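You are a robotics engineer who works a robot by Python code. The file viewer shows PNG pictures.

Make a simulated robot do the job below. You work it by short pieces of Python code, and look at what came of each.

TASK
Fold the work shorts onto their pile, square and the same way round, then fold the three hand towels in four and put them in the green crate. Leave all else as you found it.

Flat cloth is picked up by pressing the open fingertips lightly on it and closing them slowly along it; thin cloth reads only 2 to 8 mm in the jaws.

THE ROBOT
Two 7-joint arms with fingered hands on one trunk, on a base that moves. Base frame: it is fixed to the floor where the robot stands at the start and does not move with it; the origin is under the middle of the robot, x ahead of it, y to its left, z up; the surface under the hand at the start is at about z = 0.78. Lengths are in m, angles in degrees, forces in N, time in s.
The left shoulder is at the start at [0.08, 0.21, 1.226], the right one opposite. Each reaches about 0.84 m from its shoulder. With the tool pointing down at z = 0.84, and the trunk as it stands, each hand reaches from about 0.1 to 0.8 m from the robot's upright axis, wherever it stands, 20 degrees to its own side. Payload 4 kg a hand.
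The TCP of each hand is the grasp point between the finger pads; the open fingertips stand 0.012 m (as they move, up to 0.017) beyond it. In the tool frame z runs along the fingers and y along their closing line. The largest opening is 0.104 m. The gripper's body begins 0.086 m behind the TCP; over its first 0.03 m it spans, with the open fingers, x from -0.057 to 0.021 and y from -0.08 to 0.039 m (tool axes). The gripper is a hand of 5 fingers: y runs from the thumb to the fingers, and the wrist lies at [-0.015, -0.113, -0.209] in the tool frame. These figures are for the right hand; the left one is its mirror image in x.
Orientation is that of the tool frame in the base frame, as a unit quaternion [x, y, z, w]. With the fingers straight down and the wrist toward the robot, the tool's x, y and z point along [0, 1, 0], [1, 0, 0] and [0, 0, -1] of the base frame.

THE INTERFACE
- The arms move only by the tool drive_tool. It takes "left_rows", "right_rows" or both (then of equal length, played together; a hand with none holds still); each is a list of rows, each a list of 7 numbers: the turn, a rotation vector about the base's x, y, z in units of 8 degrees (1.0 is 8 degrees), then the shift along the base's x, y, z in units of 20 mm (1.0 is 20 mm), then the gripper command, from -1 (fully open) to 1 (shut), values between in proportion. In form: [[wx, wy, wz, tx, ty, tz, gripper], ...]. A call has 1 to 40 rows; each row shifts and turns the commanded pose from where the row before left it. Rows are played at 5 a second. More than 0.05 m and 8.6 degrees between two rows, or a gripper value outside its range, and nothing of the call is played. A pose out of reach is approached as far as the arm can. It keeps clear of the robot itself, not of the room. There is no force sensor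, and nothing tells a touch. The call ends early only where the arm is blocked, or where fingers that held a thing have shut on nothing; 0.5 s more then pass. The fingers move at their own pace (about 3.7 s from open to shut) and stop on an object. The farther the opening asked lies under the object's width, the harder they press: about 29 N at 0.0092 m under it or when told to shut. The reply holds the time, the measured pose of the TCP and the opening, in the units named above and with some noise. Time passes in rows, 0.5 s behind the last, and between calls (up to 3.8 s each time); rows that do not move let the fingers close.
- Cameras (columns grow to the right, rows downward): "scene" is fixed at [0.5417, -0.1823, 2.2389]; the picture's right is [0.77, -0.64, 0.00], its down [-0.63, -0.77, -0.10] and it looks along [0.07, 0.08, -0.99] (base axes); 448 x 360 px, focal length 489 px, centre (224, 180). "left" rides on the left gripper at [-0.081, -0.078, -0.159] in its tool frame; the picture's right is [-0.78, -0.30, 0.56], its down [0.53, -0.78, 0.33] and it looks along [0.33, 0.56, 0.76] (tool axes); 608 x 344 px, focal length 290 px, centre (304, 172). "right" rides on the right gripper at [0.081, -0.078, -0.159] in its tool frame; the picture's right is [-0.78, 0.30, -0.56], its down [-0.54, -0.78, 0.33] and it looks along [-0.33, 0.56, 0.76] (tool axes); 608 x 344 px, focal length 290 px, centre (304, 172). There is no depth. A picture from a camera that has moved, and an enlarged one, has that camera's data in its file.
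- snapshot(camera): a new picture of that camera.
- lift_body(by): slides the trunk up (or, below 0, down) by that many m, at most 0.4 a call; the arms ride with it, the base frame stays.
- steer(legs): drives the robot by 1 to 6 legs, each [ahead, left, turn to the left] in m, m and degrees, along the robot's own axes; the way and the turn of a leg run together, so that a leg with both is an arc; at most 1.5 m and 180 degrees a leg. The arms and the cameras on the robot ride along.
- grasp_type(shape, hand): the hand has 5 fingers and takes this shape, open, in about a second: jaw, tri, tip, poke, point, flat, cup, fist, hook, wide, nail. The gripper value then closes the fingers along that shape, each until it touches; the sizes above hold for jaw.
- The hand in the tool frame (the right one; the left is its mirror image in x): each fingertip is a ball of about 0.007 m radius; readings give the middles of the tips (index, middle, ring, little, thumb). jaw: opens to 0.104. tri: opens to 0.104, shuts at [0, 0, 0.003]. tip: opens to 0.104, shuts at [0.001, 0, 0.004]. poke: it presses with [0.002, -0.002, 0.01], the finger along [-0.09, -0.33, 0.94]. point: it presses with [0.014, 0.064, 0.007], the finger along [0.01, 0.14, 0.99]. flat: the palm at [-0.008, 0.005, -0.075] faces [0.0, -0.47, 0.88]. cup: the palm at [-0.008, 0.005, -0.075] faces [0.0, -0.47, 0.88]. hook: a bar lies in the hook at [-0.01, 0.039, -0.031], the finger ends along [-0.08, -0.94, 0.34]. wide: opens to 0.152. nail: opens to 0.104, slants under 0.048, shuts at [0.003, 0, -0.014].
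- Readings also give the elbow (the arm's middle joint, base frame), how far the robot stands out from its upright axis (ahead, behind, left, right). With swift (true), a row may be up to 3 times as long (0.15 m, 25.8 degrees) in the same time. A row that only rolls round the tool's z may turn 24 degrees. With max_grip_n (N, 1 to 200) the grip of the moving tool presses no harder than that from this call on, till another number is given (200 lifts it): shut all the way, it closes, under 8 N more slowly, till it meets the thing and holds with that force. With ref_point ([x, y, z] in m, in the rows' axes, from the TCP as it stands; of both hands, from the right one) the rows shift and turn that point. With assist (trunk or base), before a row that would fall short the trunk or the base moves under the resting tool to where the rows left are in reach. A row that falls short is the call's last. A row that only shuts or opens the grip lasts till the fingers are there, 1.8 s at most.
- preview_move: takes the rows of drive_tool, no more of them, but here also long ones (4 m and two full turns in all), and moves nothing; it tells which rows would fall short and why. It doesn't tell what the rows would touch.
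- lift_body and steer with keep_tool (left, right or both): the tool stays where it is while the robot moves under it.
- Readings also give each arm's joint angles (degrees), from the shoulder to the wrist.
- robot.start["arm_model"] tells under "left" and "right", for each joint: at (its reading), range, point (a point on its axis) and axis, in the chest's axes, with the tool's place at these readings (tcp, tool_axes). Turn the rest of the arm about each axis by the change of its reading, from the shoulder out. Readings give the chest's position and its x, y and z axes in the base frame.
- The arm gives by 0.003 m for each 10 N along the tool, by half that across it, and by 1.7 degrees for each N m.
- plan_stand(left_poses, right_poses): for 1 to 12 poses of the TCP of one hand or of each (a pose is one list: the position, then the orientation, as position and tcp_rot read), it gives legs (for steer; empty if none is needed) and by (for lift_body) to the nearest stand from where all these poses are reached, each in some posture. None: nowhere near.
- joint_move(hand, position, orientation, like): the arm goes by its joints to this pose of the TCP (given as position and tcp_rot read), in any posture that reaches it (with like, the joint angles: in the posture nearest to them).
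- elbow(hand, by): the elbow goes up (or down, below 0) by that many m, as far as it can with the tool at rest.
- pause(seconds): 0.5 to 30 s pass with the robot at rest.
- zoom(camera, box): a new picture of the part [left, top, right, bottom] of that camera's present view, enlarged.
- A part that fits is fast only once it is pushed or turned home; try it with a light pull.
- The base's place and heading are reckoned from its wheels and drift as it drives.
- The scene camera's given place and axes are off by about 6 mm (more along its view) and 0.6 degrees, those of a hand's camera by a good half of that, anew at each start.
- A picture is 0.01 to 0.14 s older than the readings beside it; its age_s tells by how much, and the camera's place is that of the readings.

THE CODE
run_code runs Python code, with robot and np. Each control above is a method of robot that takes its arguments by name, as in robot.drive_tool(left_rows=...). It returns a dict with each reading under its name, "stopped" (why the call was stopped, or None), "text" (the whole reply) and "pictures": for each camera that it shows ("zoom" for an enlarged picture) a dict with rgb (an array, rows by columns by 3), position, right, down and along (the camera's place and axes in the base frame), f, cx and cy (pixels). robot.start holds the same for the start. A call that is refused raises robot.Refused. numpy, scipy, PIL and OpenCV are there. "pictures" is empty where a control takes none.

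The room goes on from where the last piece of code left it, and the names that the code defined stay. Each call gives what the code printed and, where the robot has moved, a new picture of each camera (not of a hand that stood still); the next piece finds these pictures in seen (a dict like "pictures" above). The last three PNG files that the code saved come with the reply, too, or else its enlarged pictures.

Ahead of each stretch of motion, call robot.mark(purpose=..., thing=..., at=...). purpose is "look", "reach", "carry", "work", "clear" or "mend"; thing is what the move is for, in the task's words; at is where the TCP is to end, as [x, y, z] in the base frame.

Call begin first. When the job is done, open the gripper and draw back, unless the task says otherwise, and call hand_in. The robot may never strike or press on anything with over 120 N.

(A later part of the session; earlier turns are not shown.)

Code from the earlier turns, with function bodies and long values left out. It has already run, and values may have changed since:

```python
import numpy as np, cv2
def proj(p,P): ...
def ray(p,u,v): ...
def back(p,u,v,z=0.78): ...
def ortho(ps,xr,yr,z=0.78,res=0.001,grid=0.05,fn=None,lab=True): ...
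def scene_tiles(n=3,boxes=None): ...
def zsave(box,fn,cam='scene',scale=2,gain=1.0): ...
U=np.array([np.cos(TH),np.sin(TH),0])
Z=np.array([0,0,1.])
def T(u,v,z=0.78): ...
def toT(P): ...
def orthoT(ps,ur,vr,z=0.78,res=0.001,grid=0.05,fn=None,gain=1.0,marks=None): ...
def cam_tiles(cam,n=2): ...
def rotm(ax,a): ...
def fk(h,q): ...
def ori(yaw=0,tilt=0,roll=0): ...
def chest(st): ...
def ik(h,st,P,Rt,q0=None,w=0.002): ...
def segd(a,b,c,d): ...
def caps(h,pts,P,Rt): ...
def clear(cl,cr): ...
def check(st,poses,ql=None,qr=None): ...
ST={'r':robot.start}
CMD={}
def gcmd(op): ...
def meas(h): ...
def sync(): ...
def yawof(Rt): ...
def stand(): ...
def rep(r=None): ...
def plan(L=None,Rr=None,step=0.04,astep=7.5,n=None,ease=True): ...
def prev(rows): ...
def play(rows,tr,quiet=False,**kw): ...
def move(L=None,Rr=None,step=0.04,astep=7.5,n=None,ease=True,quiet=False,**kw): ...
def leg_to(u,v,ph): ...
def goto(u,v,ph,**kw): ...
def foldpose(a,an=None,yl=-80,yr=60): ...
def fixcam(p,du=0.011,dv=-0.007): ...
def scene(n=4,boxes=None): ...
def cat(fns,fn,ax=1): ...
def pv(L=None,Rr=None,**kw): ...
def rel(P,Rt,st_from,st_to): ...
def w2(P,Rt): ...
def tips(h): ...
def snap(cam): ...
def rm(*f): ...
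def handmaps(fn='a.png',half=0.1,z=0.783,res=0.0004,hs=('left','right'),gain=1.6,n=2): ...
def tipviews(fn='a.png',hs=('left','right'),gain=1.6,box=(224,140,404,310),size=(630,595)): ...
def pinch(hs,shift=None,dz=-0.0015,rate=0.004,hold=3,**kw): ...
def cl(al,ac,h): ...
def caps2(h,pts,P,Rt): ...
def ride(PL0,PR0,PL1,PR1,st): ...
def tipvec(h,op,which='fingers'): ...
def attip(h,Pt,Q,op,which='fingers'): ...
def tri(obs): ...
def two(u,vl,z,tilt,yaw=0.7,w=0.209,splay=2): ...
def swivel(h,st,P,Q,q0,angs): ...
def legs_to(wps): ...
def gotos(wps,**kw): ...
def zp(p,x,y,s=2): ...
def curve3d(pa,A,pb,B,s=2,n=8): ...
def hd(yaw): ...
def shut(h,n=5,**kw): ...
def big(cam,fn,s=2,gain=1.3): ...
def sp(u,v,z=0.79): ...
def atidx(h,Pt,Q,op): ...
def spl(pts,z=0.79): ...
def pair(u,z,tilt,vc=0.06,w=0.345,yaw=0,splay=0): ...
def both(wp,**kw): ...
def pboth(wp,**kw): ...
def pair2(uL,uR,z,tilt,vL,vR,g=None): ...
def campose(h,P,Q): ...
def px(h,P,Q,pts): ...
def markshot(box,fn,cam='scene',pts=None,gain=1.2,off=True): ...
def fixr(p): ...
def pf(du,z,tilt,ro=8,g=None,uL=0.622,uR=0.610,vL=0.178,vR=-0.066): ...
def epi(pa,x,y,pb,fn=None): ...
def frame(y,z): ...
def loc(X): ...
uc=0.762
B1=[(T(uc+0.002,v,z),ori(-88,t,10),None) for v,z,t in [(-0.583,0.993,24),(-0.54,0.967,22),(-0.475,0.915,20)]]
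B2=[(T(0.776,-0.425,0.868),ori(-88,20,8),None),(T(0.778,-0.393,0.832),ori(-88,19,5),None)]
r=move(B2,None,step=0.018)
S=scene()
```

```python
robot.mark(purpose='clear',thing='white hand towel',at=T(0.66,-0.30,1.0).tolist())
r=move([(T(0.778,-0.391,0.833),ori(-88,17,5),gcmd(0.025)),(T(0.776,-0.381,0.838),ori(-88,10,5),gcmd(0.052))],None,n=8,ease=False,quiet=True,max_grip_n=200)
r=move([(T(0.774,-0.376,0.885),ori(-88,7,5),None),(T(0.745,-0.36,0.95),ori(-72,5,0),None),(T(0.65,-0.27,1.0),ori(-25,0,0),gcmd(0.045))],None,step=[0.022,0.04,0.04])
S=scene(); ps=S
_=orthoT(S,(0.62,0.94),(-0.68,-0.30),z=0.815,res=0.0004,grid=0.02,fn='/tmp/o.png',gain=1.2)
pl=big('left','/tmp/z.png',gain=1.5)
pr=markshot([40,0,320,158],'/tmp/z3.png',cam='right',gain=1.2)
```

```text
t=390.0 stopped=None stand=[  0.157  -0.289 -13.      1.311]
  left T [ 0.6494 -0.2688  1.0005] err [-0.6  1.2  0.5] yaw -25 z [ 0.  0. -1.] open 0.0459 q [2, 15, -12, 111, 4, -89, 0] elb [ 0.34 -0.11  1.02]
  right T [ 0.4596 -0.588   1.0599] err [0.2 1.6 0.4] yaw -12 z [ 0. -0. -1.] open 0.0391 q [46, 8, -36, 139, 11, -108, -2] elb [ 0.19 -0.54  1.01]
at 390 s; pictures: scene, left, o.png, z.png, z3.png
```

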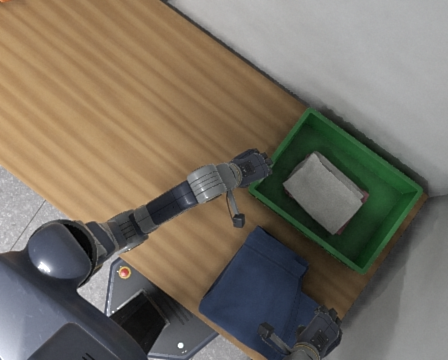

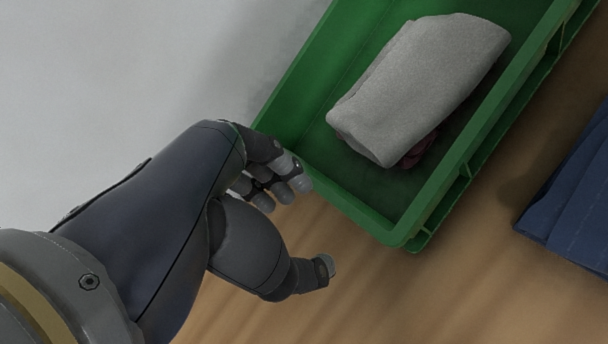

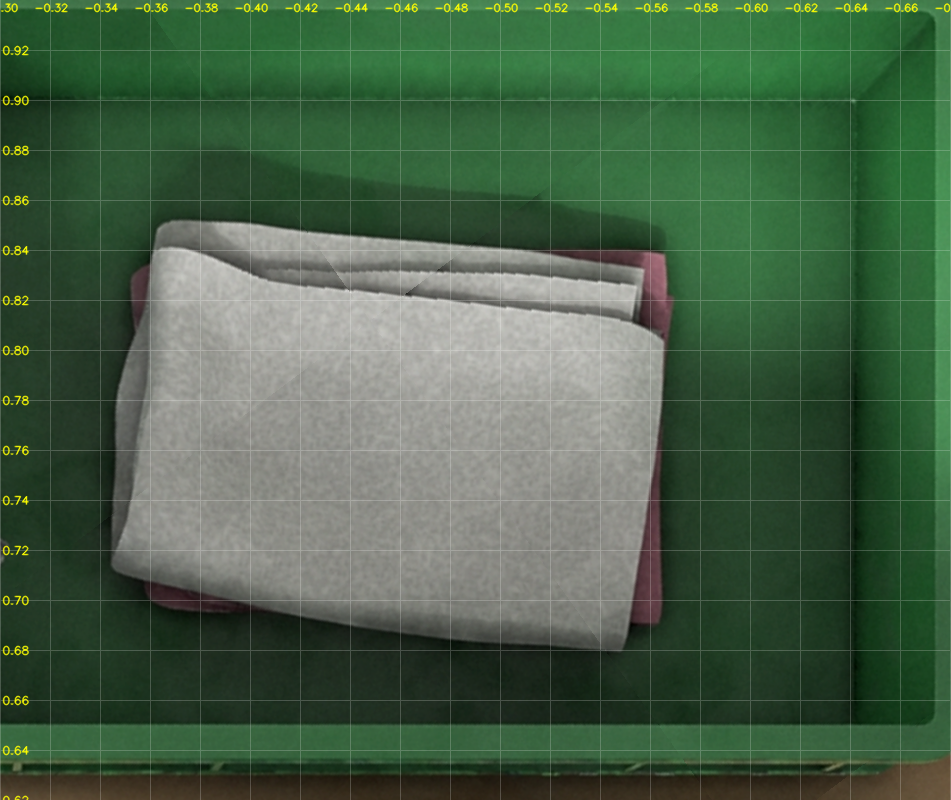

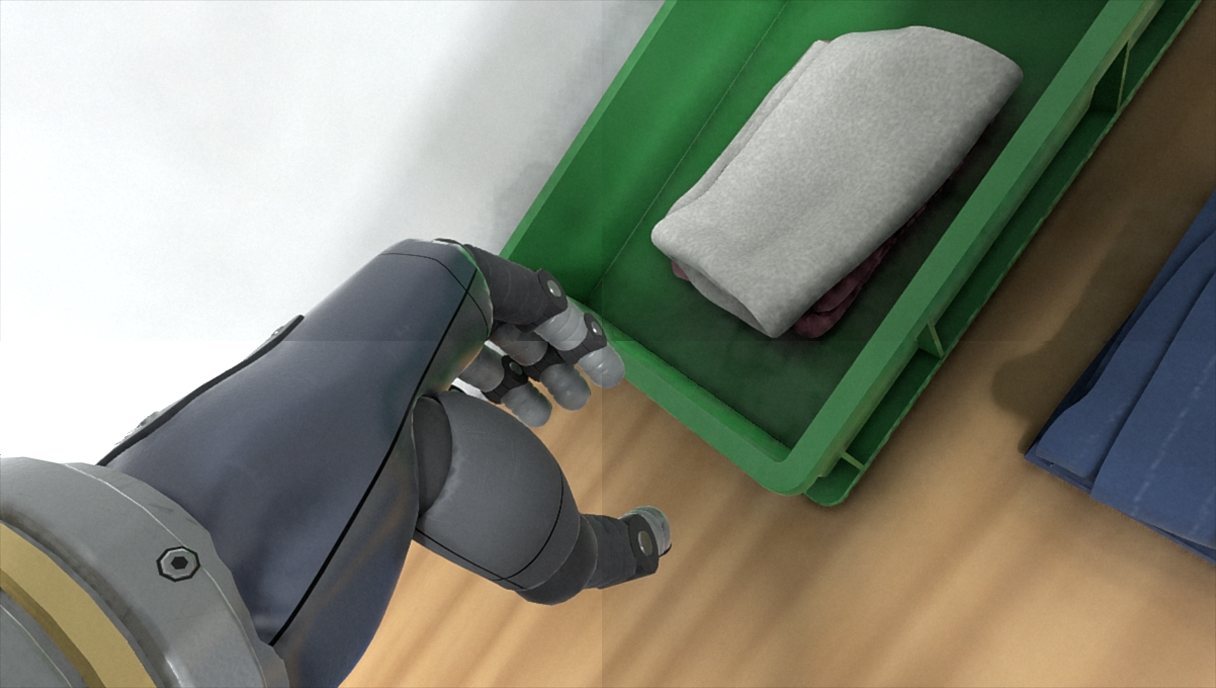

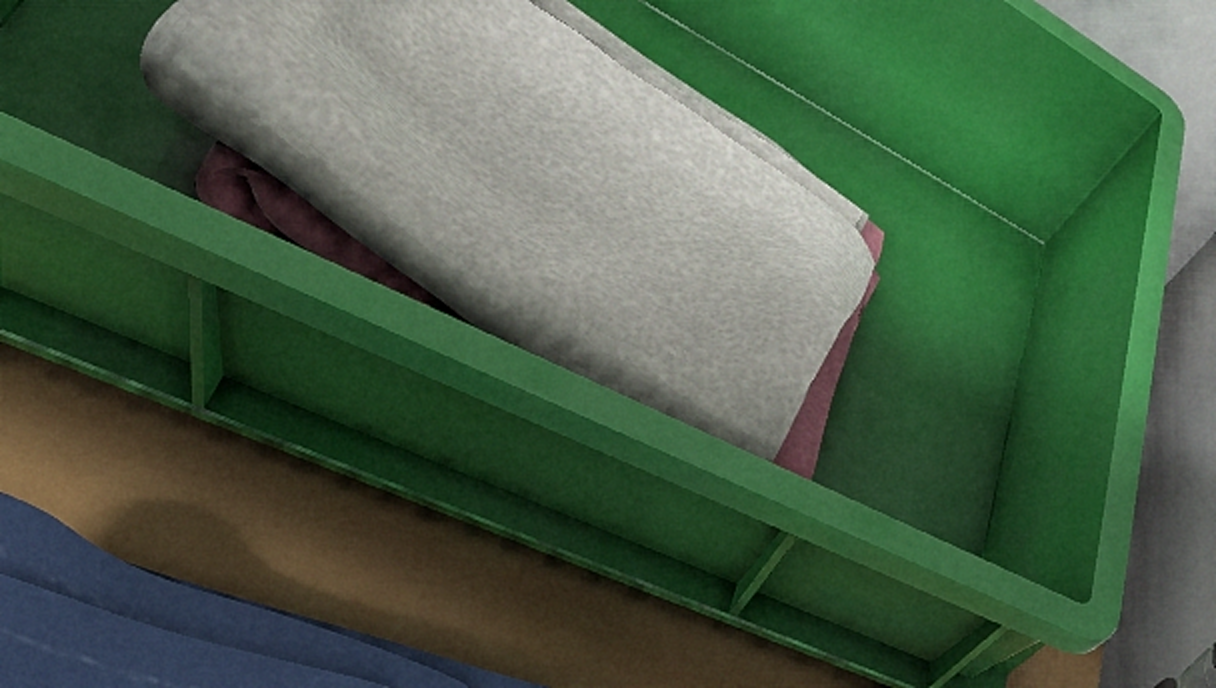

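```python
robot.mark(purpose='reach',thing='orange hand towel',at=T(0.67,0.80,0.99).tolist())
r=goto(0.10,0.48,0)
pA0=cam_tiles('left',3)
P=T(0.665,0.80,0.99);Q=ori(42,-8)
wp=[(T(0.63,0.71,1.0),ori(15,-3),None),(P,Q,None)]
r=pv(wp,None); assert 'every row' in r['text']
r=move(wp,None)
psA=cam_tiles('left',3)
_=orthoT(psA,(0.55,0.95),(0.55,0.92),z=0.79,res=0.0004,grid=0.02,fn='/tmp/o.png',gain=1.3)
pA=markshot([290,60,608,344],'/tmp/z.png',cam='left',gain=1.4)
```

```text
leg [-0.144  0.759 13.   ]
t=394.0 stopped=None stand=[0.096 0.479 0.3   1.311]
  left T [0.5695 0.6096 1.0009] err [0. 0. 0.] yaw -12 z [-0. -0. -1.] open 0.0459 q [2, 16, -12, 111, 4, -89, 0] elb [0.24 0.7  1.02]
  right T [0.4571 0.2552 1.0606] err [0. 0. 0.] yaw 1 z [ 0. -0. -1.] open 0.0391 q [46, 8, -36, 139, 11, -108, -2] elb [0.19 0.24 1.01]
10 rows: every row is in reach
t=396.4 stopped=None stand=[0.096 0.478 0.3   1.311]
  left T [0.6657 0.7986 0.9899] err [ 0.7 -1.4 -0.1] yaw 42 z [-0.1  -0.09 -0.99] open 0.0459 q [9, 37, -1, 80, -15, -92, 29] elb [0.34 0.71 1.06]
  right T [0.4574 0.2526 1.06  ] err [ 0.3 -2.6 -0.6] yaw 1 z [ 0. -0. -1.] open 0.0391 q [46, 8, -36, 139, 11, -108, -2] elb [0.19 0.24 1.01]
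at 396 s; pictures: scene, right, left, o.png, z.png
```

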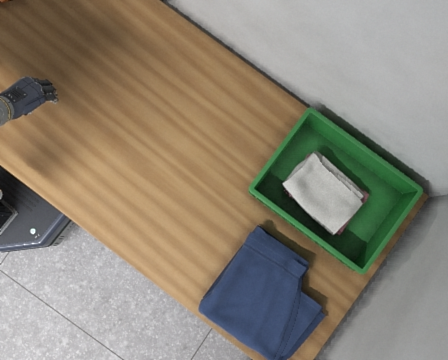

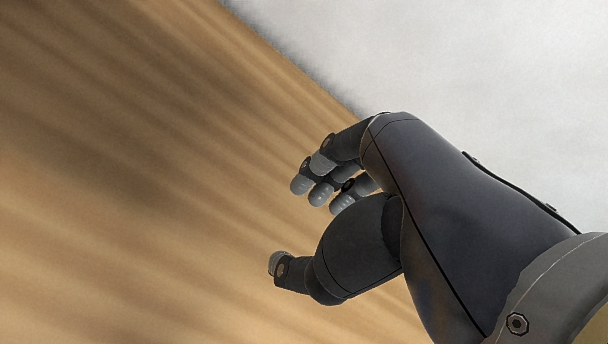

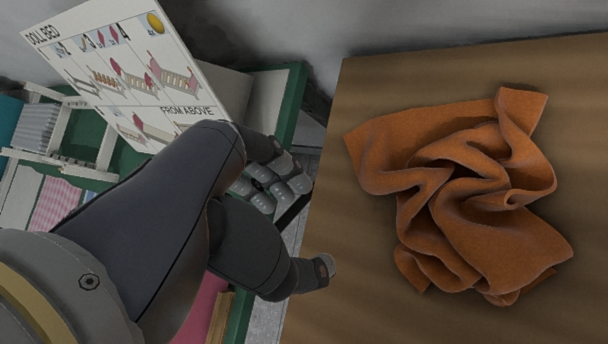

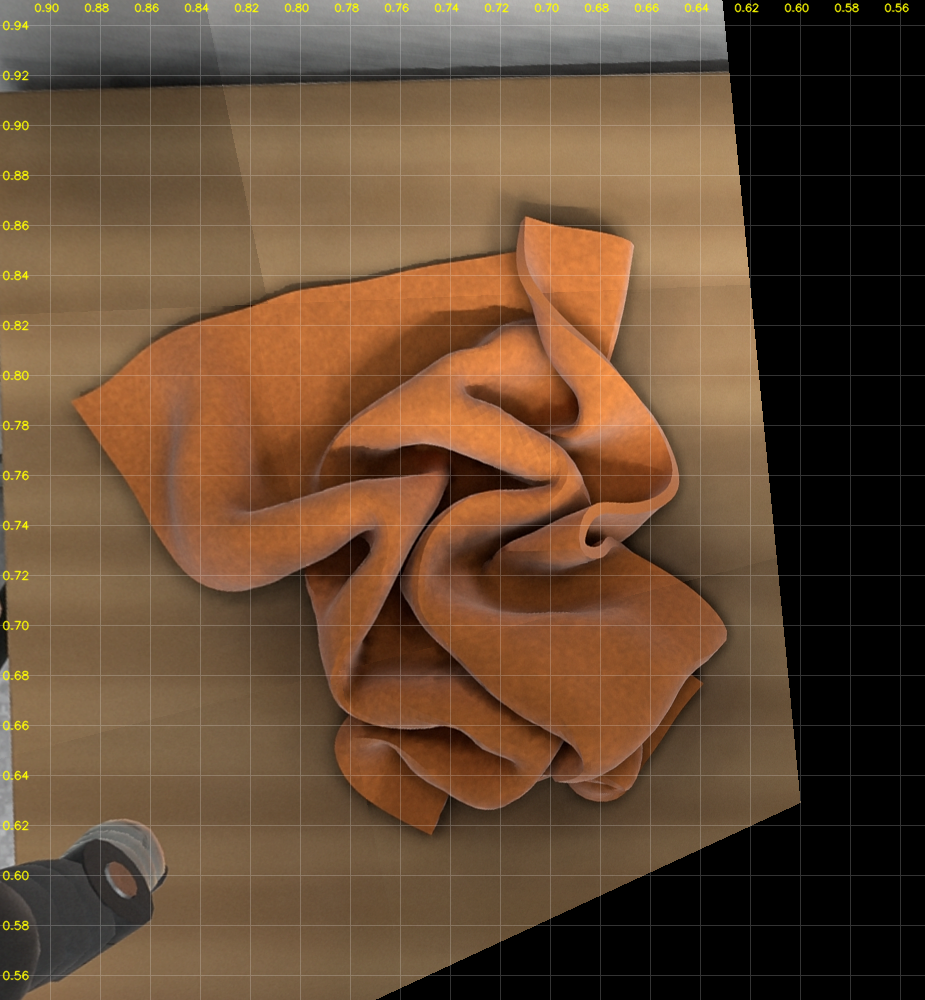

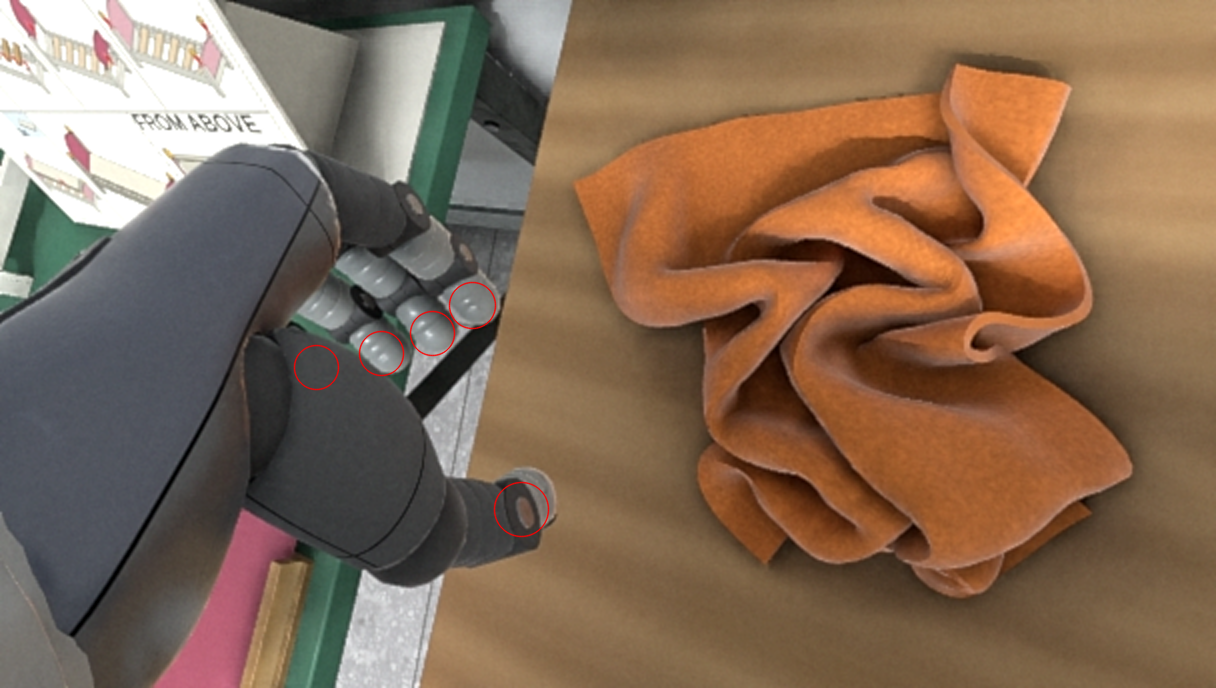

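```python
_=orthoT(pA0,(0.70,0.92),(0.58,0.80),z=0.79,res=0.0003,grid=0.02,fn='/tmp/a.png',gain=1.5)
_=orthoT(psA,(0.70,0.92),(0.58,0.80),z=0.79,res=0.0003,grid=0.02,fn='/tmp/b.png',gain=1.5)
cat(['/tmp/a.png','/tmp/b.png'],'/tmp/o.png'); rm('/tmp/a.png','/tmp/b.png')
pA2=markshot([470,70,590,170],'/tmp/z.png',cam='left',gain=1.6)
print(np.round(toT(pA0[0]['position']),3),np.round(toT(psA[0]['position']),3))
```

```text
[0.477 0.546 1.158] [0.68  0.7   1.157]
at 396 s; pictures: o.png, z.png
```

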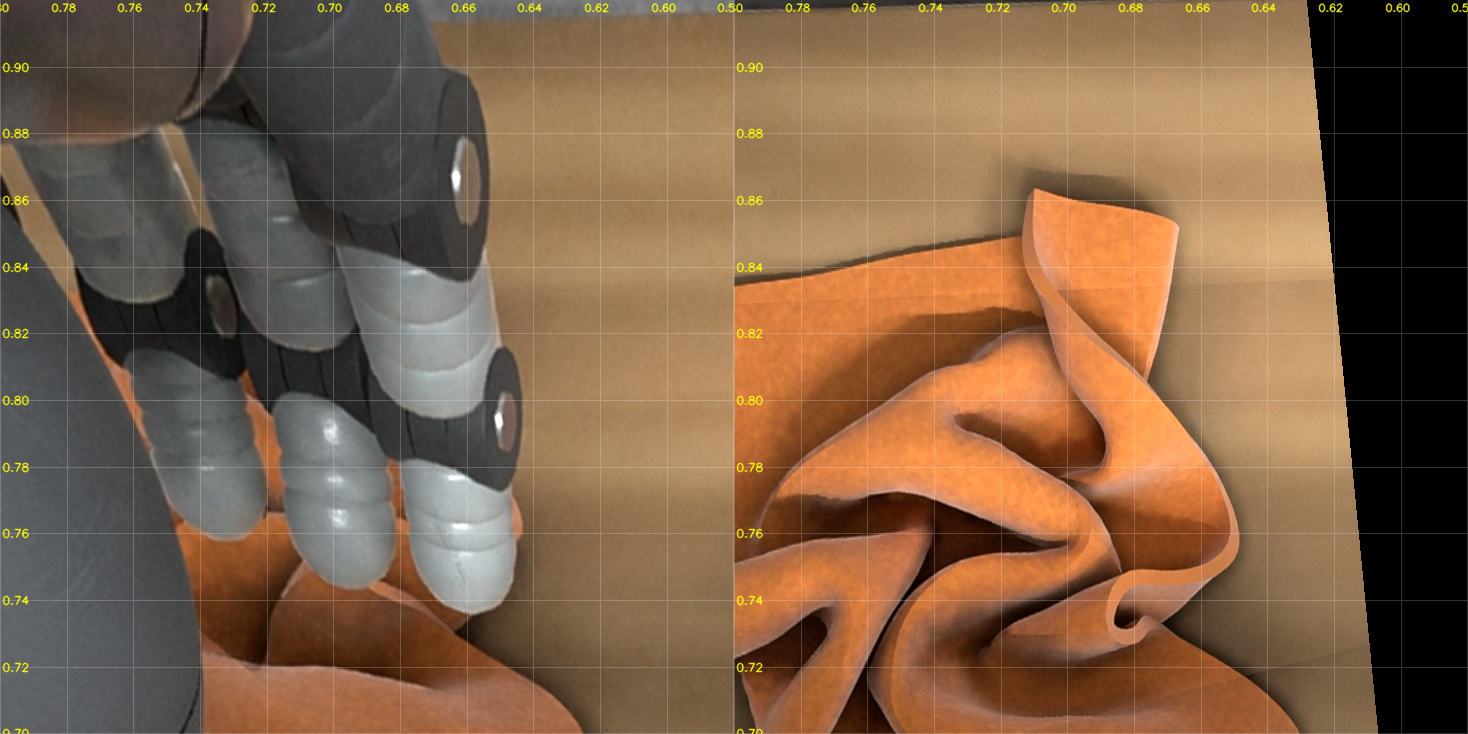

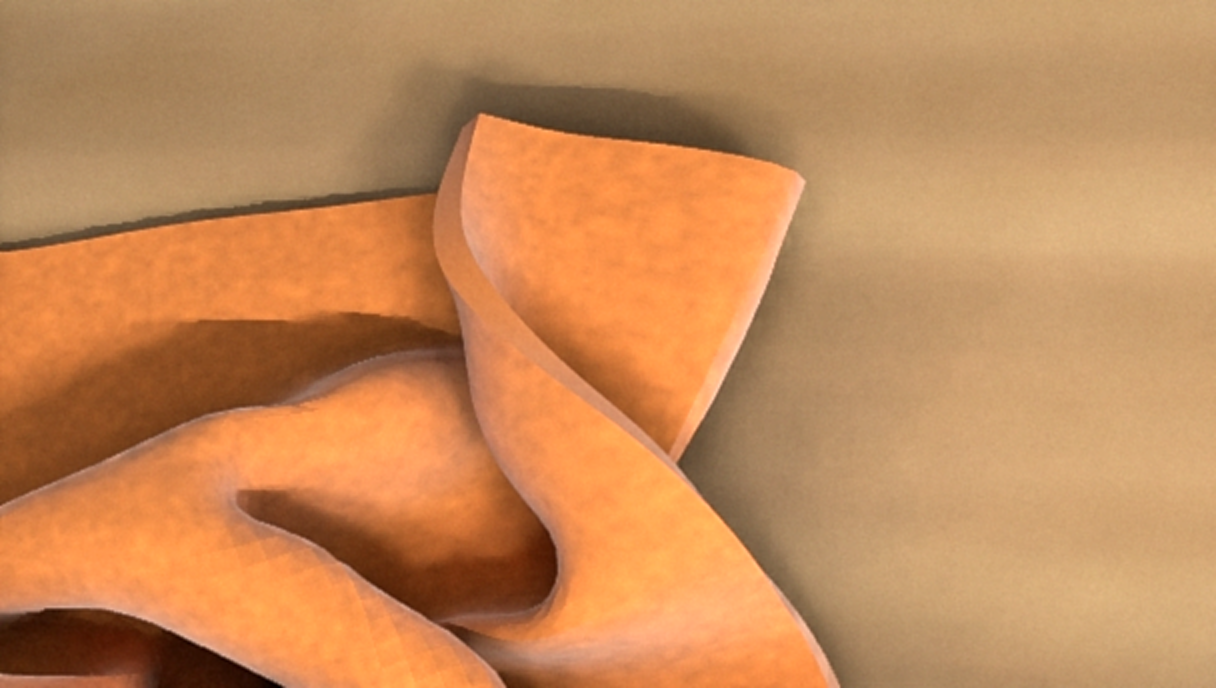

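```python
ql=np.array([9,37,-1,80,-15,-92,29.])
for s in [(0.16,0.49,0,1.31),(0.165,0.49,-6,1.31)]:
    for y,t,ro in [(-60,20,20),(-70,25,25),(-55,30,20),(-70,15,30)]:
        q,e,a,pts=ik('left',s,T(0.838,0.70,0.80),ori(y,t,ro),ql); print(s,(y,t,ro),np.round(q),round(e,3),round(a),'wrist',np.round(toT(pts[5]),2),'elb',np.round(toT(pts[3]),2))
```

```text
(0.16, 0.49, 0, 1.31) (-60, 20, 20) [  14.   53.   44.    2.   33.  -51. -137.] 0.006 2 wrist [0.71 0.83 0.96] elb [0.47 0.74 1.12]
(0.16, 0.49, 0, 1.31) (-70, 25, 25) [  16.   53.   44.    2.   34.  -59. -148.] 0.021 6 wrist [0.7  0.84 0.95] elb [0.46 0.75 1.12]
(0.16, 0.49, 0, 1.31) (-55, 30, 20) [  16.   50.   50.    2.   39.  -54. -145.] 0.012 3 wrist [0.68 0.84 0.93] elb [0.46 0.75 1.11]
(0.16, 0.49, 0, 1.31) (-70, 15, 30) [  14.   53.   42.    2.   32.  -52. -148.] 0.004 1 wrist [0.71 0.82 0.96] elb [0.47 0.74 1.12]
(0.165, 0.49, -6, 1.31) (-60, 20, 20) [  19.   48.   36.   12.   40.  -58. -134.] 0.0 0 wrist [0.71 0.83 0.95] elb [0.47 0.73 1.1 ]
(0.165, 0.49, -6, 1.31) (-70, 25, 25) [  25.   52.   44.    2.   33.  -63. -149.] 0.012 3 wrist [0.71 0.85 0.95] elb [0.48 0.75 1.11]
(0.165, 0.49, -6, 1.31) (-55, 30, 20) [  25.   49.   49.    2.   38.  -59. -146.] 0.002 1 wrist [0.7  0.85 0.92] elb [0.48 0.75 1.1 ]
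(0.165, 0.49, -6, 1.31) (-70, 15, 30) [  18.   46.   31.   17.   43.  -59. -144.] 0.0 0 wrist [0.71 0.83 0.96] elb [0.46 0.72 1.09]
at 396 s; pictures: none, as the robot has not moved
```

```python
robot.mark(purpose='reach',thing='orange hand towel (raised corner)',at=T(0.838,0.70,0.80).tolist())
r=goto(0.158,0.485,-3)
pB=markshot([380,70,600,250],'/tmp/z.png',cam='left',gain=1.6)
r=robot.lift_body(by=-0.09); ST['r']=r; sync(); rep()
pC=markshot([380,0,608,190],'/tmp/z2.png',cam='left',gain=1.6)
```

```text
leg [ 0.062  0.008 -3.3  ]
t=398.0 stopped=None stand=[ 0.157  0.487 -3.2    1.311]
  left T [0.7447 0.7734 0.9899] err [0. 0. 0.] yaw 39 z [-0.11 -0.08 -0.99] open 0.0459 q [9, 37, -1, 81, -15, -92, 29] elb [0.41 0.71 1.06]
  right T [0.5068 0.2408 1.0598] err [0. 0. 0.] yaw -2 z [ 0. -0. -1.] open 0.0391 q [46, 8, -36, 139, 11, -108, -2] elb [0.23 0.24 1.01]
t=399.7 stopped=None stand=[ 0.157  0.487 -3.2    1.221]
  left T [0.7435 0.7736 0.901 ] err [0. 0. 0.] yaw 39 z [-0.11 -0.09 -0.99] open 0.0459 q [9, 37, 0, 80, -15, -92, 29] elb [0.41 0.71 0.97]
  right T [0.5054 0.2408 0.97  ] err [0. 0. 0.] yaw -2 z [ 0. -0. -1.] open 0.0391 q [46, 8, -37, 139, 11, -108, -2] elb [0.23 0.24 0.92]
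at 400 s; pictures: scene, right, left, z.png, z2.png
```

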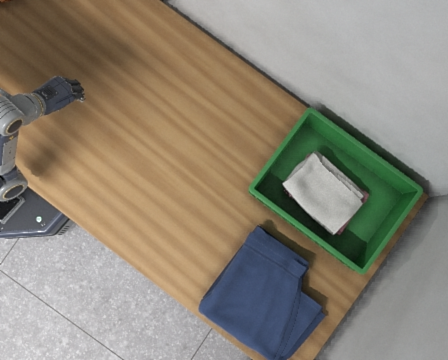

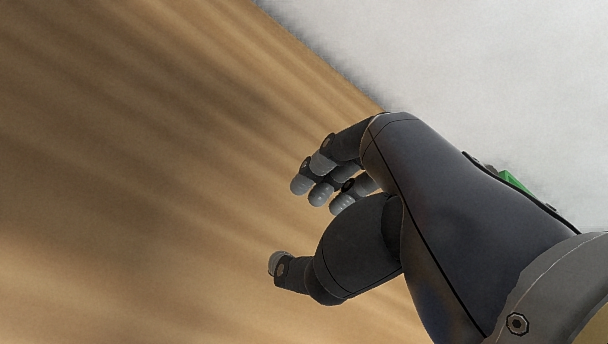

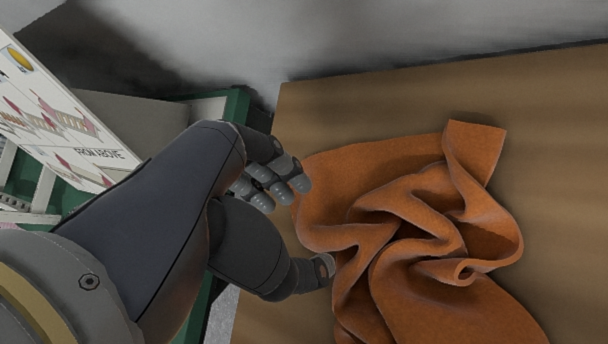

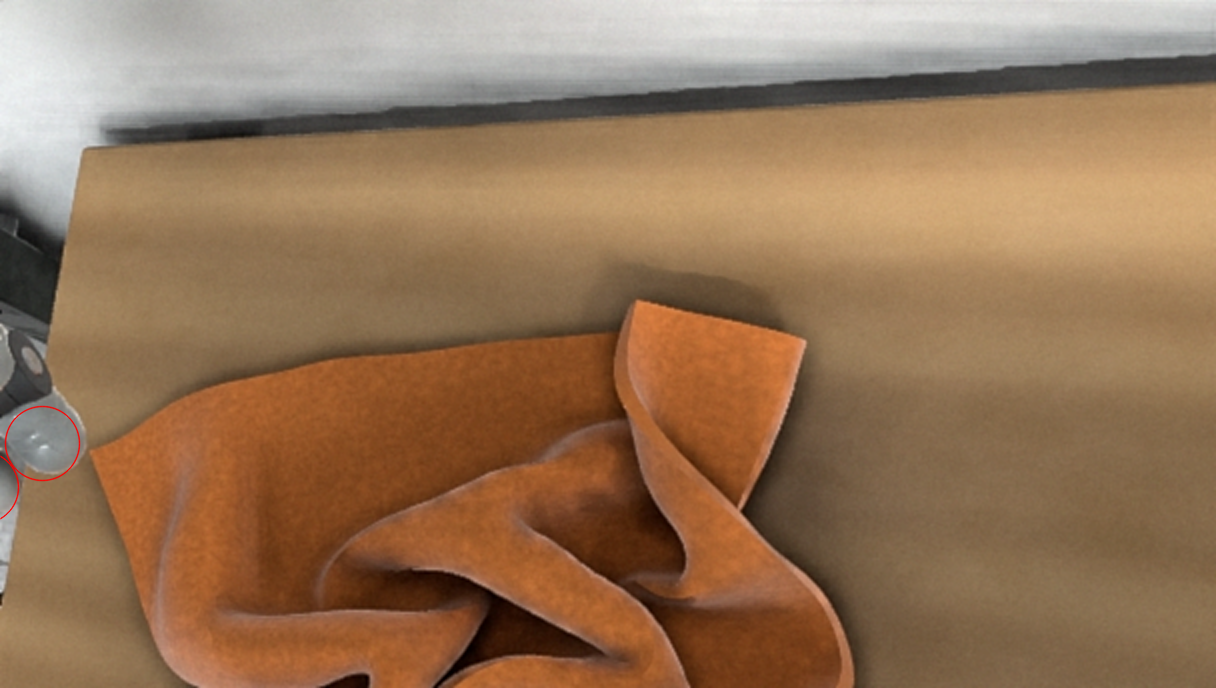

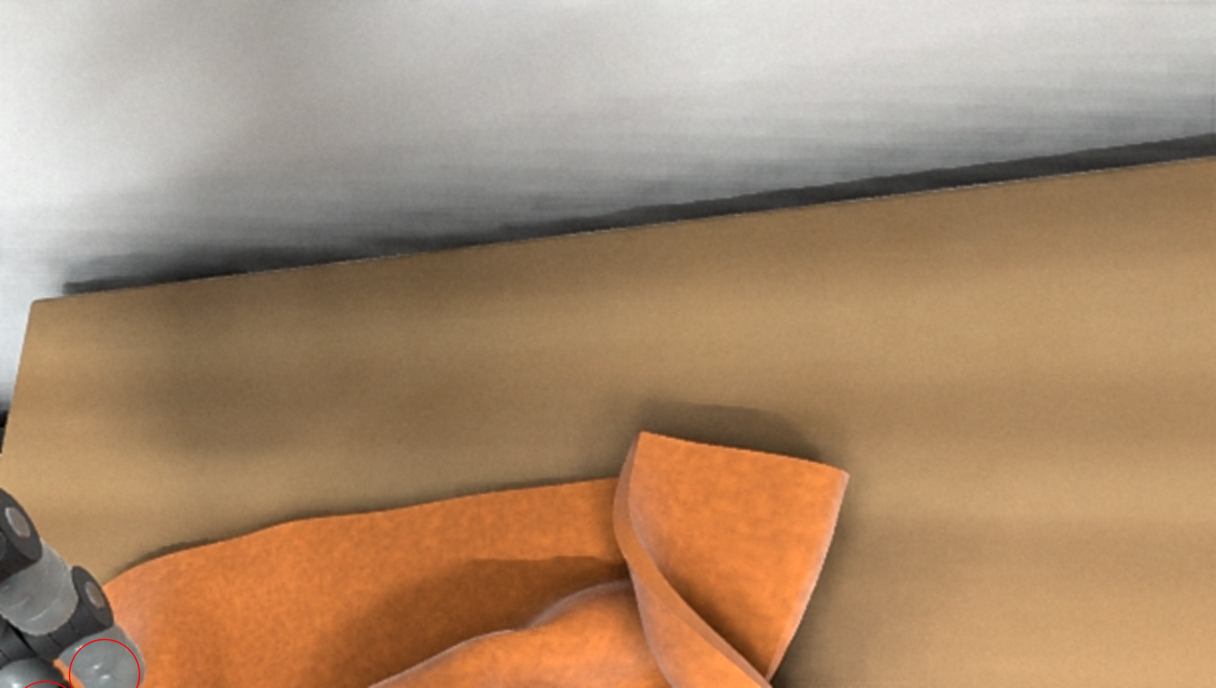

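```python
print('C2',tri([(pA2,479/2,115/2),(pB,636/2,300/2),(pC,641/2,432/2)]), tri([(pB,636/2,300/2),(pC,641/2,432/2)]), tri([(pA2,479/2,115/2),(pB,636/2,300/2)]))
print('fold',tri([(pA2,804/2,182/2),(pB,805/2,342/2),(pC,848/2,475/2)]), tri([(pB,805/2,342/2),(pC,848/2,475/2)]))
pC2=markshot([400,100,550,260],'/tmp/z2.png',cam='left',gain=1.7)
print(np.round(toT(pC2['position']),3))
```

```text
C2 (array([0.85742116, 0.70953883, 0.80107165]), [0.0004, 0.0002, 0.0005]) (array([0.85963382, 0.7102694 , 0.79409868]), [0.0, 0.0]) (array([0.85739387, 0.70960018, 0.80179812]), [0.0001, 0.0001])
fold (array([0.84931926, 0.66699763, 0.79499363]), [0.0003, 0.0001, 0.0004]) (array([0.85090609, 0.66677701, 0.78949132]), [0.0, 0.0])
[0.752 0.674 1.068]
at 400 s; pictures: z2.png
```

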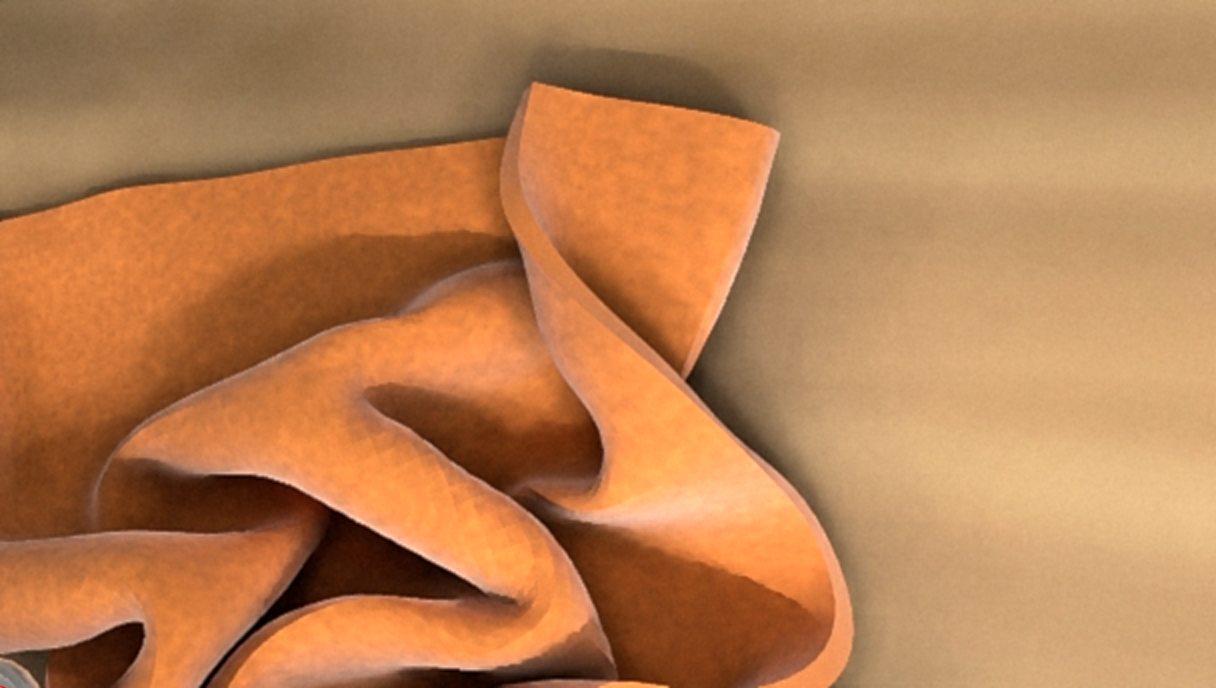

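```python
Qs=ori(-72,10,20); op=0.034
th0=T(0.834,0.728,0.7925)
P0=attip('left',th0,Qs,op,'thumb'); print(np.round(toT(P0),4))
wp=[(T(0.79,0.735,0.895),ori(-18,2,10),gcmd(op)),(P0+Z*0.05-U*0.005,ori(-68,9,19),gcmd(op)),(P0+Z*0.022,Qs,gcmd(op))]
check(stand(),[(a[0],a[1],*CMD['right']) for a in wp]+[(P0,Qs,*CMD['right'])],ql,None)
r=pv(wp,None); assert 'every row' in r['text']
r=move(wp,None,step=[0.04,0.03,0.015])
print(np.round(tips('left'),4))
pD=markshot([230,110,430,320],'/tmp/z.png',cam='left',gain=1.7)
psB=cam_tiles('left',2)
_=orthoT(psB,(0.76,0.90),(0.63,0.78),z=0.797,res=0.0002,grid=0.02,fn='/tmp/o.png',gain=1.6,marks=list(tips('left')))
```

```text
[0.8388 0.7053 0.7992]
L [ 16.  36.  -7.  77.  12. -73. -27.] 0.000 0 elb [0.4  0.73 0.97] | R [   6.    7.    5.  138.    7. -109.   -8.] 0.000 0 elb [0.24 0.27 0.92] clr 0.320
L [ 18.  47.   1.  44.  45. -73. -98.] 0.000 0 elb [0.45 0.74 1.  ] | R [   6.    7.    5.  138.    7. -109.   -8.] 0.000 0 elb [0.24 0.27 0.92] clr 0.320
L [  18.   50.    2.   33.   49.  -71. -109.] 0.000 0 elb [0.46 0.75 1.01] | R [   6.    7.    5.  138.    7. -109.   -8.] 0.000 0 elb [0.24 0.27 0.92] clr 0.320
L [  18.   51.    2.   28.   49.  -68. -112.] 0.000 0 elb [0.46 0.75 1.02] | R [   6.    7.    5.  138.    7. -109.   -8.] 0.000 0 elb [0.24 0.27 0.92] clr 0.320
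18 rows: every row is in reach
t=404.0 stopped=None stand=[ 0.157  0.487 -3.2    1.221]
  left T [0.8393 0.7051 0.8207] err [ 0.5 -0.1 -0.5] yaw -75 z [ 0.37 -0.06 -0.93] open 0.0343 q [21, 50, -7, 35, 54, -70, -106] elb [0.45 0.76 1.01]
  right T [0.5058 0.2406 0.9702] err [ 0.5 -0.2  0.2] yaw -2 z [ 0. -0. -1.] open 0.0391 q [46, 8, -37, 139, 11, -108, -2] elb [0.23 0.24 0.92]
[[0.8415 0.6796 0.8185]
 [0.8571 0.6852 0.8243]
 [0.87   0.689  0.8336]
 [0.8802 0.6924 0.851 ]
 [0.834  0.7289 0.8137]]
at 404 s; pictures: scene, left, z.png, o.png
```

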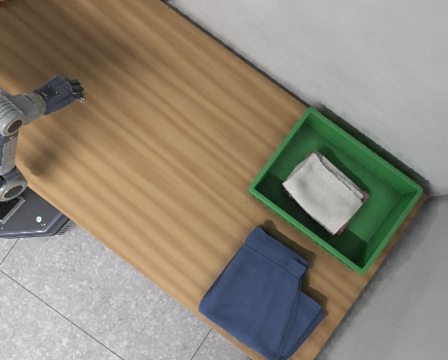

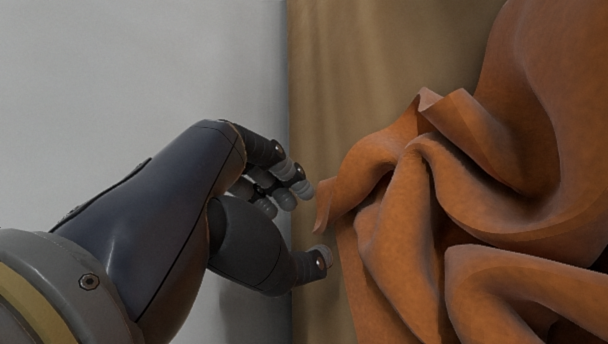

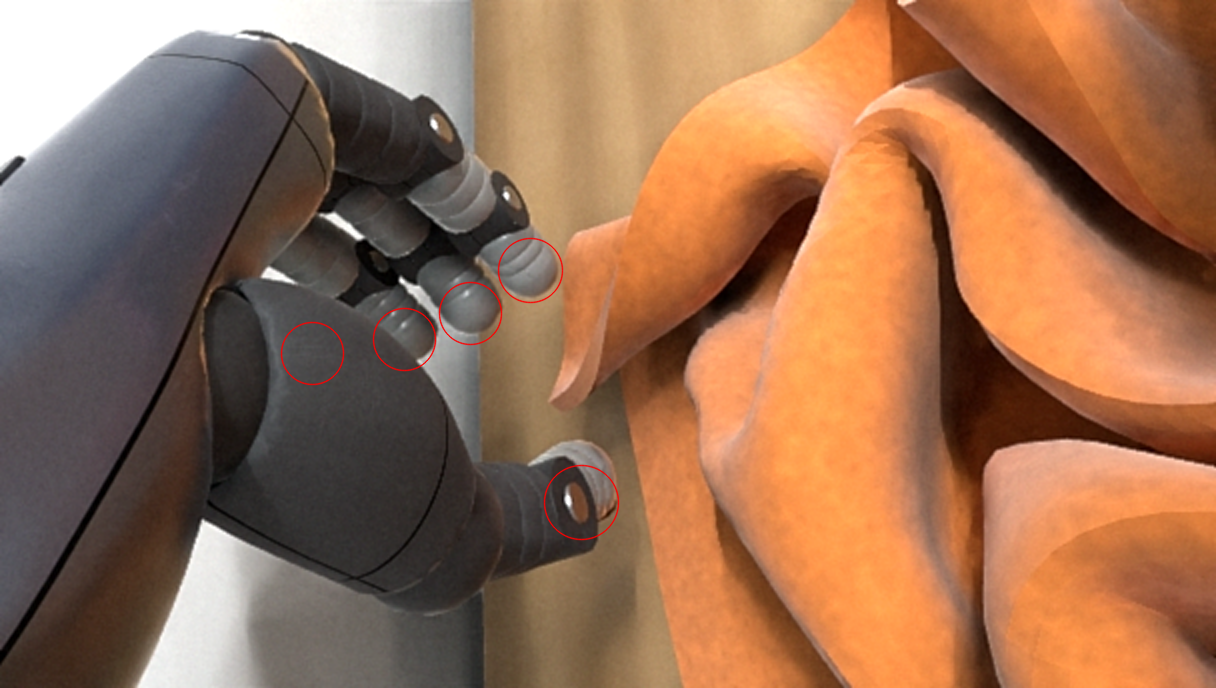

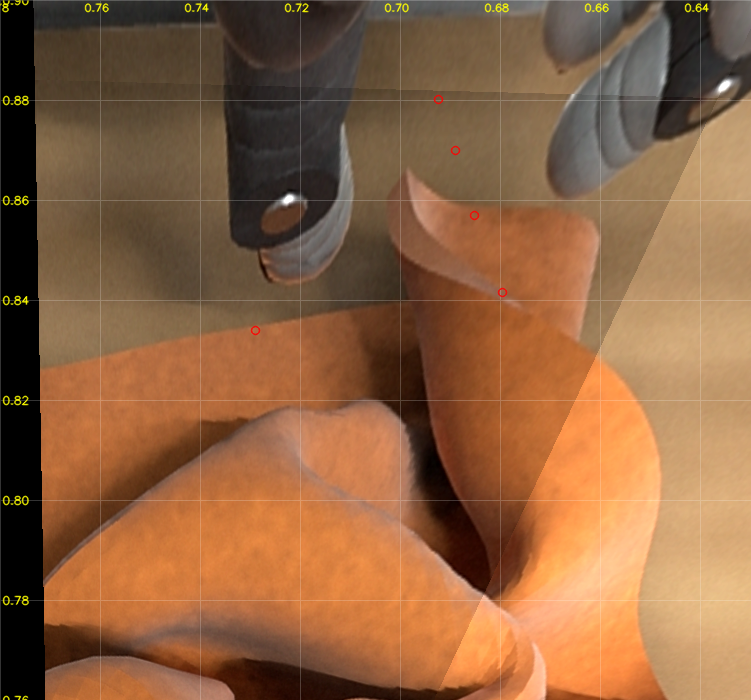

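```python
print('C2',tri([(pC2,533/2,83/2),(pD,549/2,402/2)]))
print('fold',tri([(pC2,778/2,132/2),(pD,572/2,234/2)]))
e=curve3d(pC2,[(533,83),(520,150),(522,195),(560,262),(630,325),(700,392),(780,470)],pD,[(549,402),(580,370),(600,325),(620,255),(640,185),(680,120),(730,85),(790,58)],n=8)
```

```text
C2 (array([0.85238521, 0.70631653, 0.80861676]), [0.0024, 0.0024])
fold (array([0.8451314 , 0.66650992, 0.80467924]), [0.0011, 0.0011])
[0.852 0.706 0.809] 0.0024
[0.837 0.708 0.817] 0.0001
[0.823 0.703 0.819] 0.0
[0.812 0.695 0.821] 0.0001
[0.804 0.686 0.823] 0.0001
[0.796 0.678 0.823] 0.0001
[0.79  0.67  0.821] 0.0
[0.784 0.662 0.811] 0.0
at 404 s; pictures: none, as the robot has not moved
```

```python
Pa=T(0.838,0.704,0.806); Pb=T(0.8395,0.694,0.806)
r=move([(Pa,Qs,None)],None,n=3,quiet=True,max_grip_n=20)
r=move([(Pb,Qs,gcmd(0.0125))],None,n=5,ease=False,quiet=True)
r=shut('left',1,max_grip_n=20)
print(np.round(tips('left'),4))
pD=markshot([230,110,430,320],'/tmp/z.png',cam='left',gain=1.7)
```

```text
t=407.2 stopped=None stand=[ 0.157  0.487 -3.2    1.221]
  left T [0.8396 0.6938 0.8053] err [ 0.1 -0.2 -0.7] yaw -75 z [ 0.37 -0.06 -0.93] open 0.0085 q [19, 49, -6, 33, 55, -67, -108] elb [0.45 0.75 1.01]
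  right T [0.5058 0.2405 0.9702] err [ 0.4 -0.3  0.2] yaw -2 z [ 0. -0. -1.] open 0.0391 q [46, 8, -37, 139, 11, -108, -2] elb [0.23 0.24 0.92]
[[0.8389 0.6799 0.8022]
 [0.8525 0.6884 0.8084]
 [0.8655 0.6947 0.8147]
 [0.8765 0.6984 0.8326]
 [0.8391 0.6972 0.8046]]
at 407 s; pictures: scene, left, z.png
```

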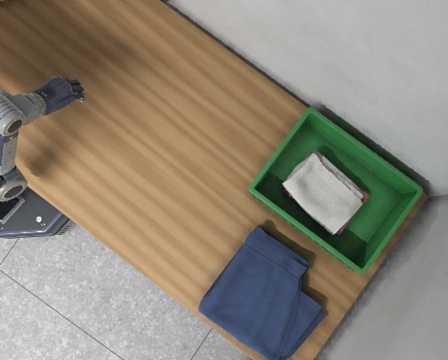

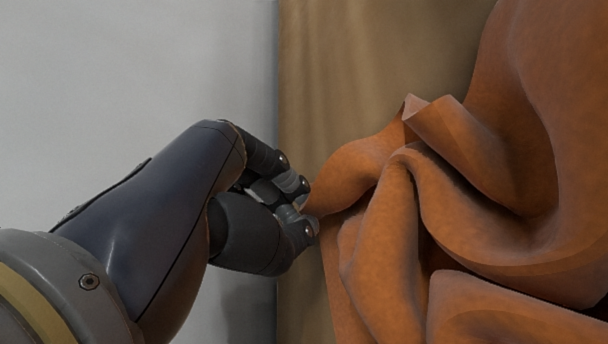

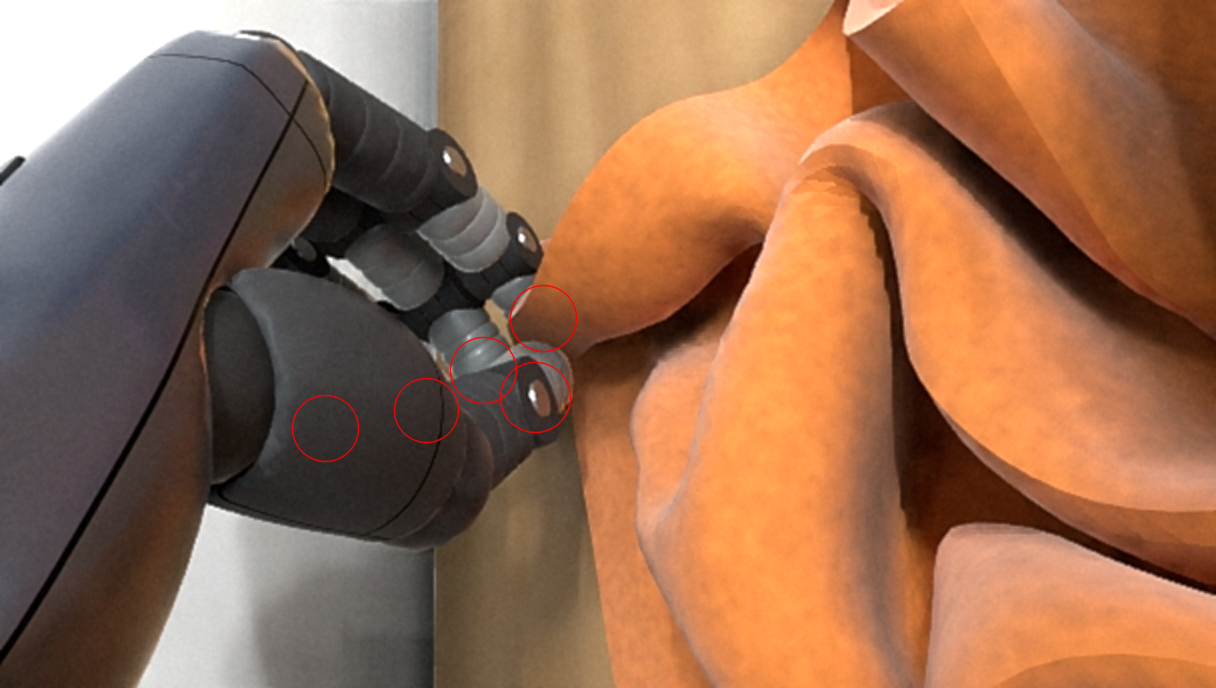

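```python
wp=[(T(0.835,0.69,0.85),ori(-68,10,18),None),(T(0.78,0.66,1.0),ori(-35,18,8),None),(T(0.72,0.62,1.20),ori(0,40,0),None)]
r=pv(wp,None); assert 'every row' in r['text']
robot.mark(purpose='carry',thing='orange hand towel (lift by its corner to open it)',at=wp[-1][0].tolist())
r=move(wp,None,step=[0.016,0.03,0.032],astep=6)
print(np.round(tips('left'),4))
pl=big('left','/tmp/z.png',gain=1.4)
```

```text
14 rows: every row is in reach
t=411.8 stopped=None stand=[ 0.157  0.487 -3.2    1.221]
  left T [0.7199 0.6194 1.2003] err [-0.1 -0.6  0.3] yaw -0 z [ 0.64  0.   -0.77] open 0.0003 q [-1, 45, -10, 120, -9, -90, 10] elb [0.45 0.68 1.  ]
  right T [0.5058 0.2401 0.97  ] err [ 0.4 -0.7  0. ] yaw -2 z [ 0. -0. -1.] open 0.0391 q [46, 8, -37, 139, 11, -108, -2] elb [0.23 0.24 0.92]
[[0.7322 0.6137 1.2041]
 [0.7241 0.6308 1.2011]
 [0.7221 0.6463 1.2009]
 [0.7155 0.6623 1.2119]
 [0.7197 0.6212 1.1993]]
at 412 s; pictures: scene, left, z.png
```

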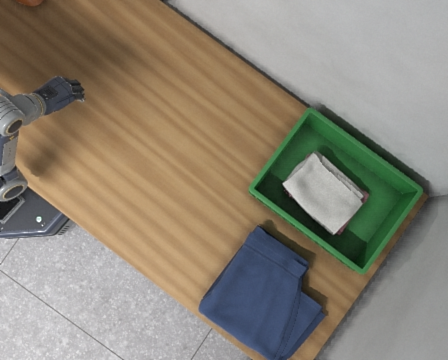

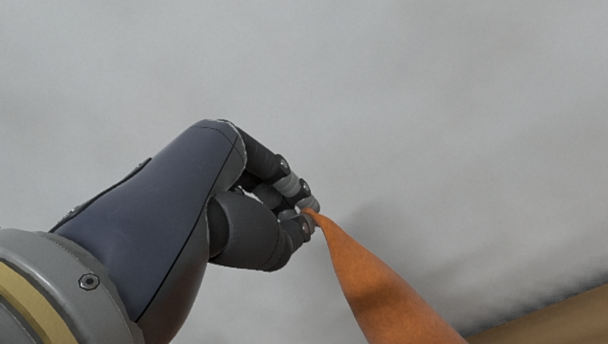

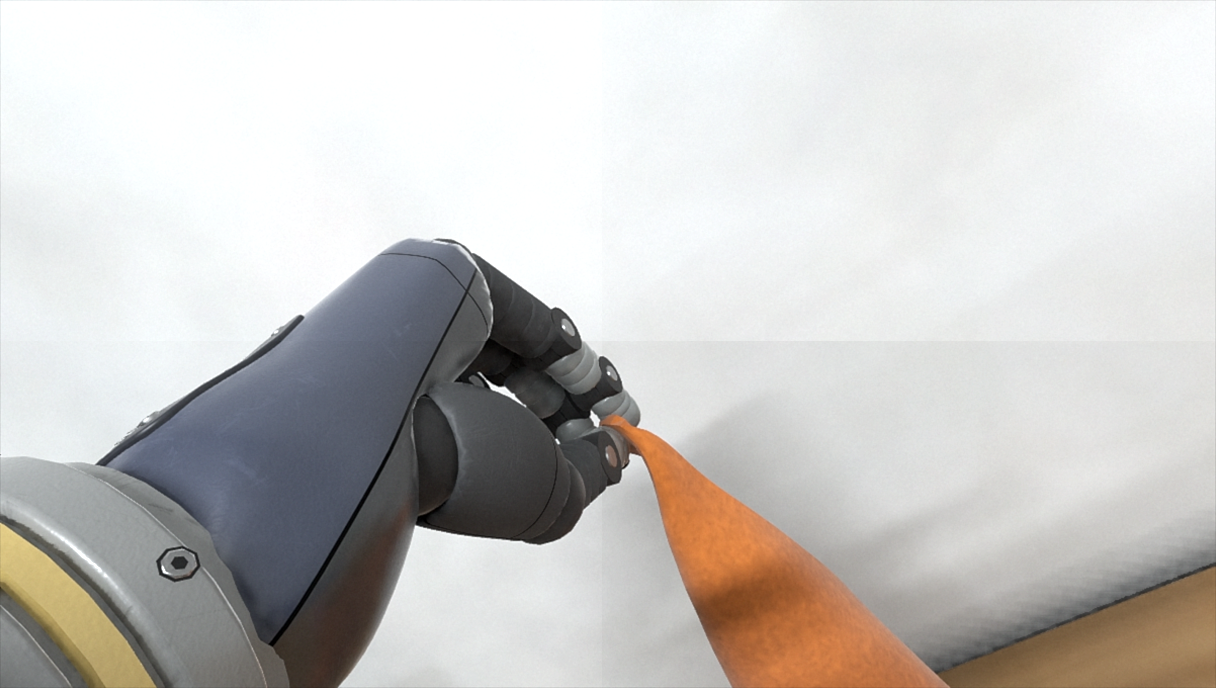

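```python
robot.mark(purpose='carry',thing='orange hand towel to the clear middle of the table',at=T(0.57,0.23,1.31).tolist())
r=robot.lift_body(by=0.11); ST['r']=r; sync(); rep()
r=goto(0.012,0.07,0)
pz=markshot([0,0,170,170],'/tmp/z.png',gain=1.2)
pl=big('left','/tmp/z2.png',gain=1.4)
```

```text
t=414.0 stopped=None stand=[ 0.157  0.487 -3.2    1.331]
  left T [0.7205 0.6197 1.309 ] err [0. 0. 0.] yaw -0 z [ 0.64  0.   -0.77] open 0.0003 q [-1, 45, -10, 120, -9, -89, 9] elb [0.45 0.68 1.1 ]
  right T [0.5062 0.2406 1.079 ] err [0. 0. 0.] yaw -2 z [ 0. -0. -1.] open 0.0391 q [46, 8, -36, 139, 11, -108, -2] elb [0.23 0.24 1.03]
leg [-0.133 -0.421  3.2  ]
t=417.2 stopped=None stand=[0.021 0.076 0.7   1.331]
  left T [0.5709 0.2418 1.3097] err [0. 0. 0.] yaw 3 z [ 0.64  0.04 -0.77] open 0.0003 q [-1, 45, -10, 120, -9, -89, 9] elb [0.29 0.29 1.1 ]
  right T [ 0.38   -0.1492  1.0799] err [0. 0. 0.] yaw 1 z [ 0.  0. -1.] open 0.0391 q [46, 8, -36, 139, 11, -108, -2] elb [ 0.11 -0.16  1.03]
at 418 s; pictures: scene, right, left, z.png, z2.png
```

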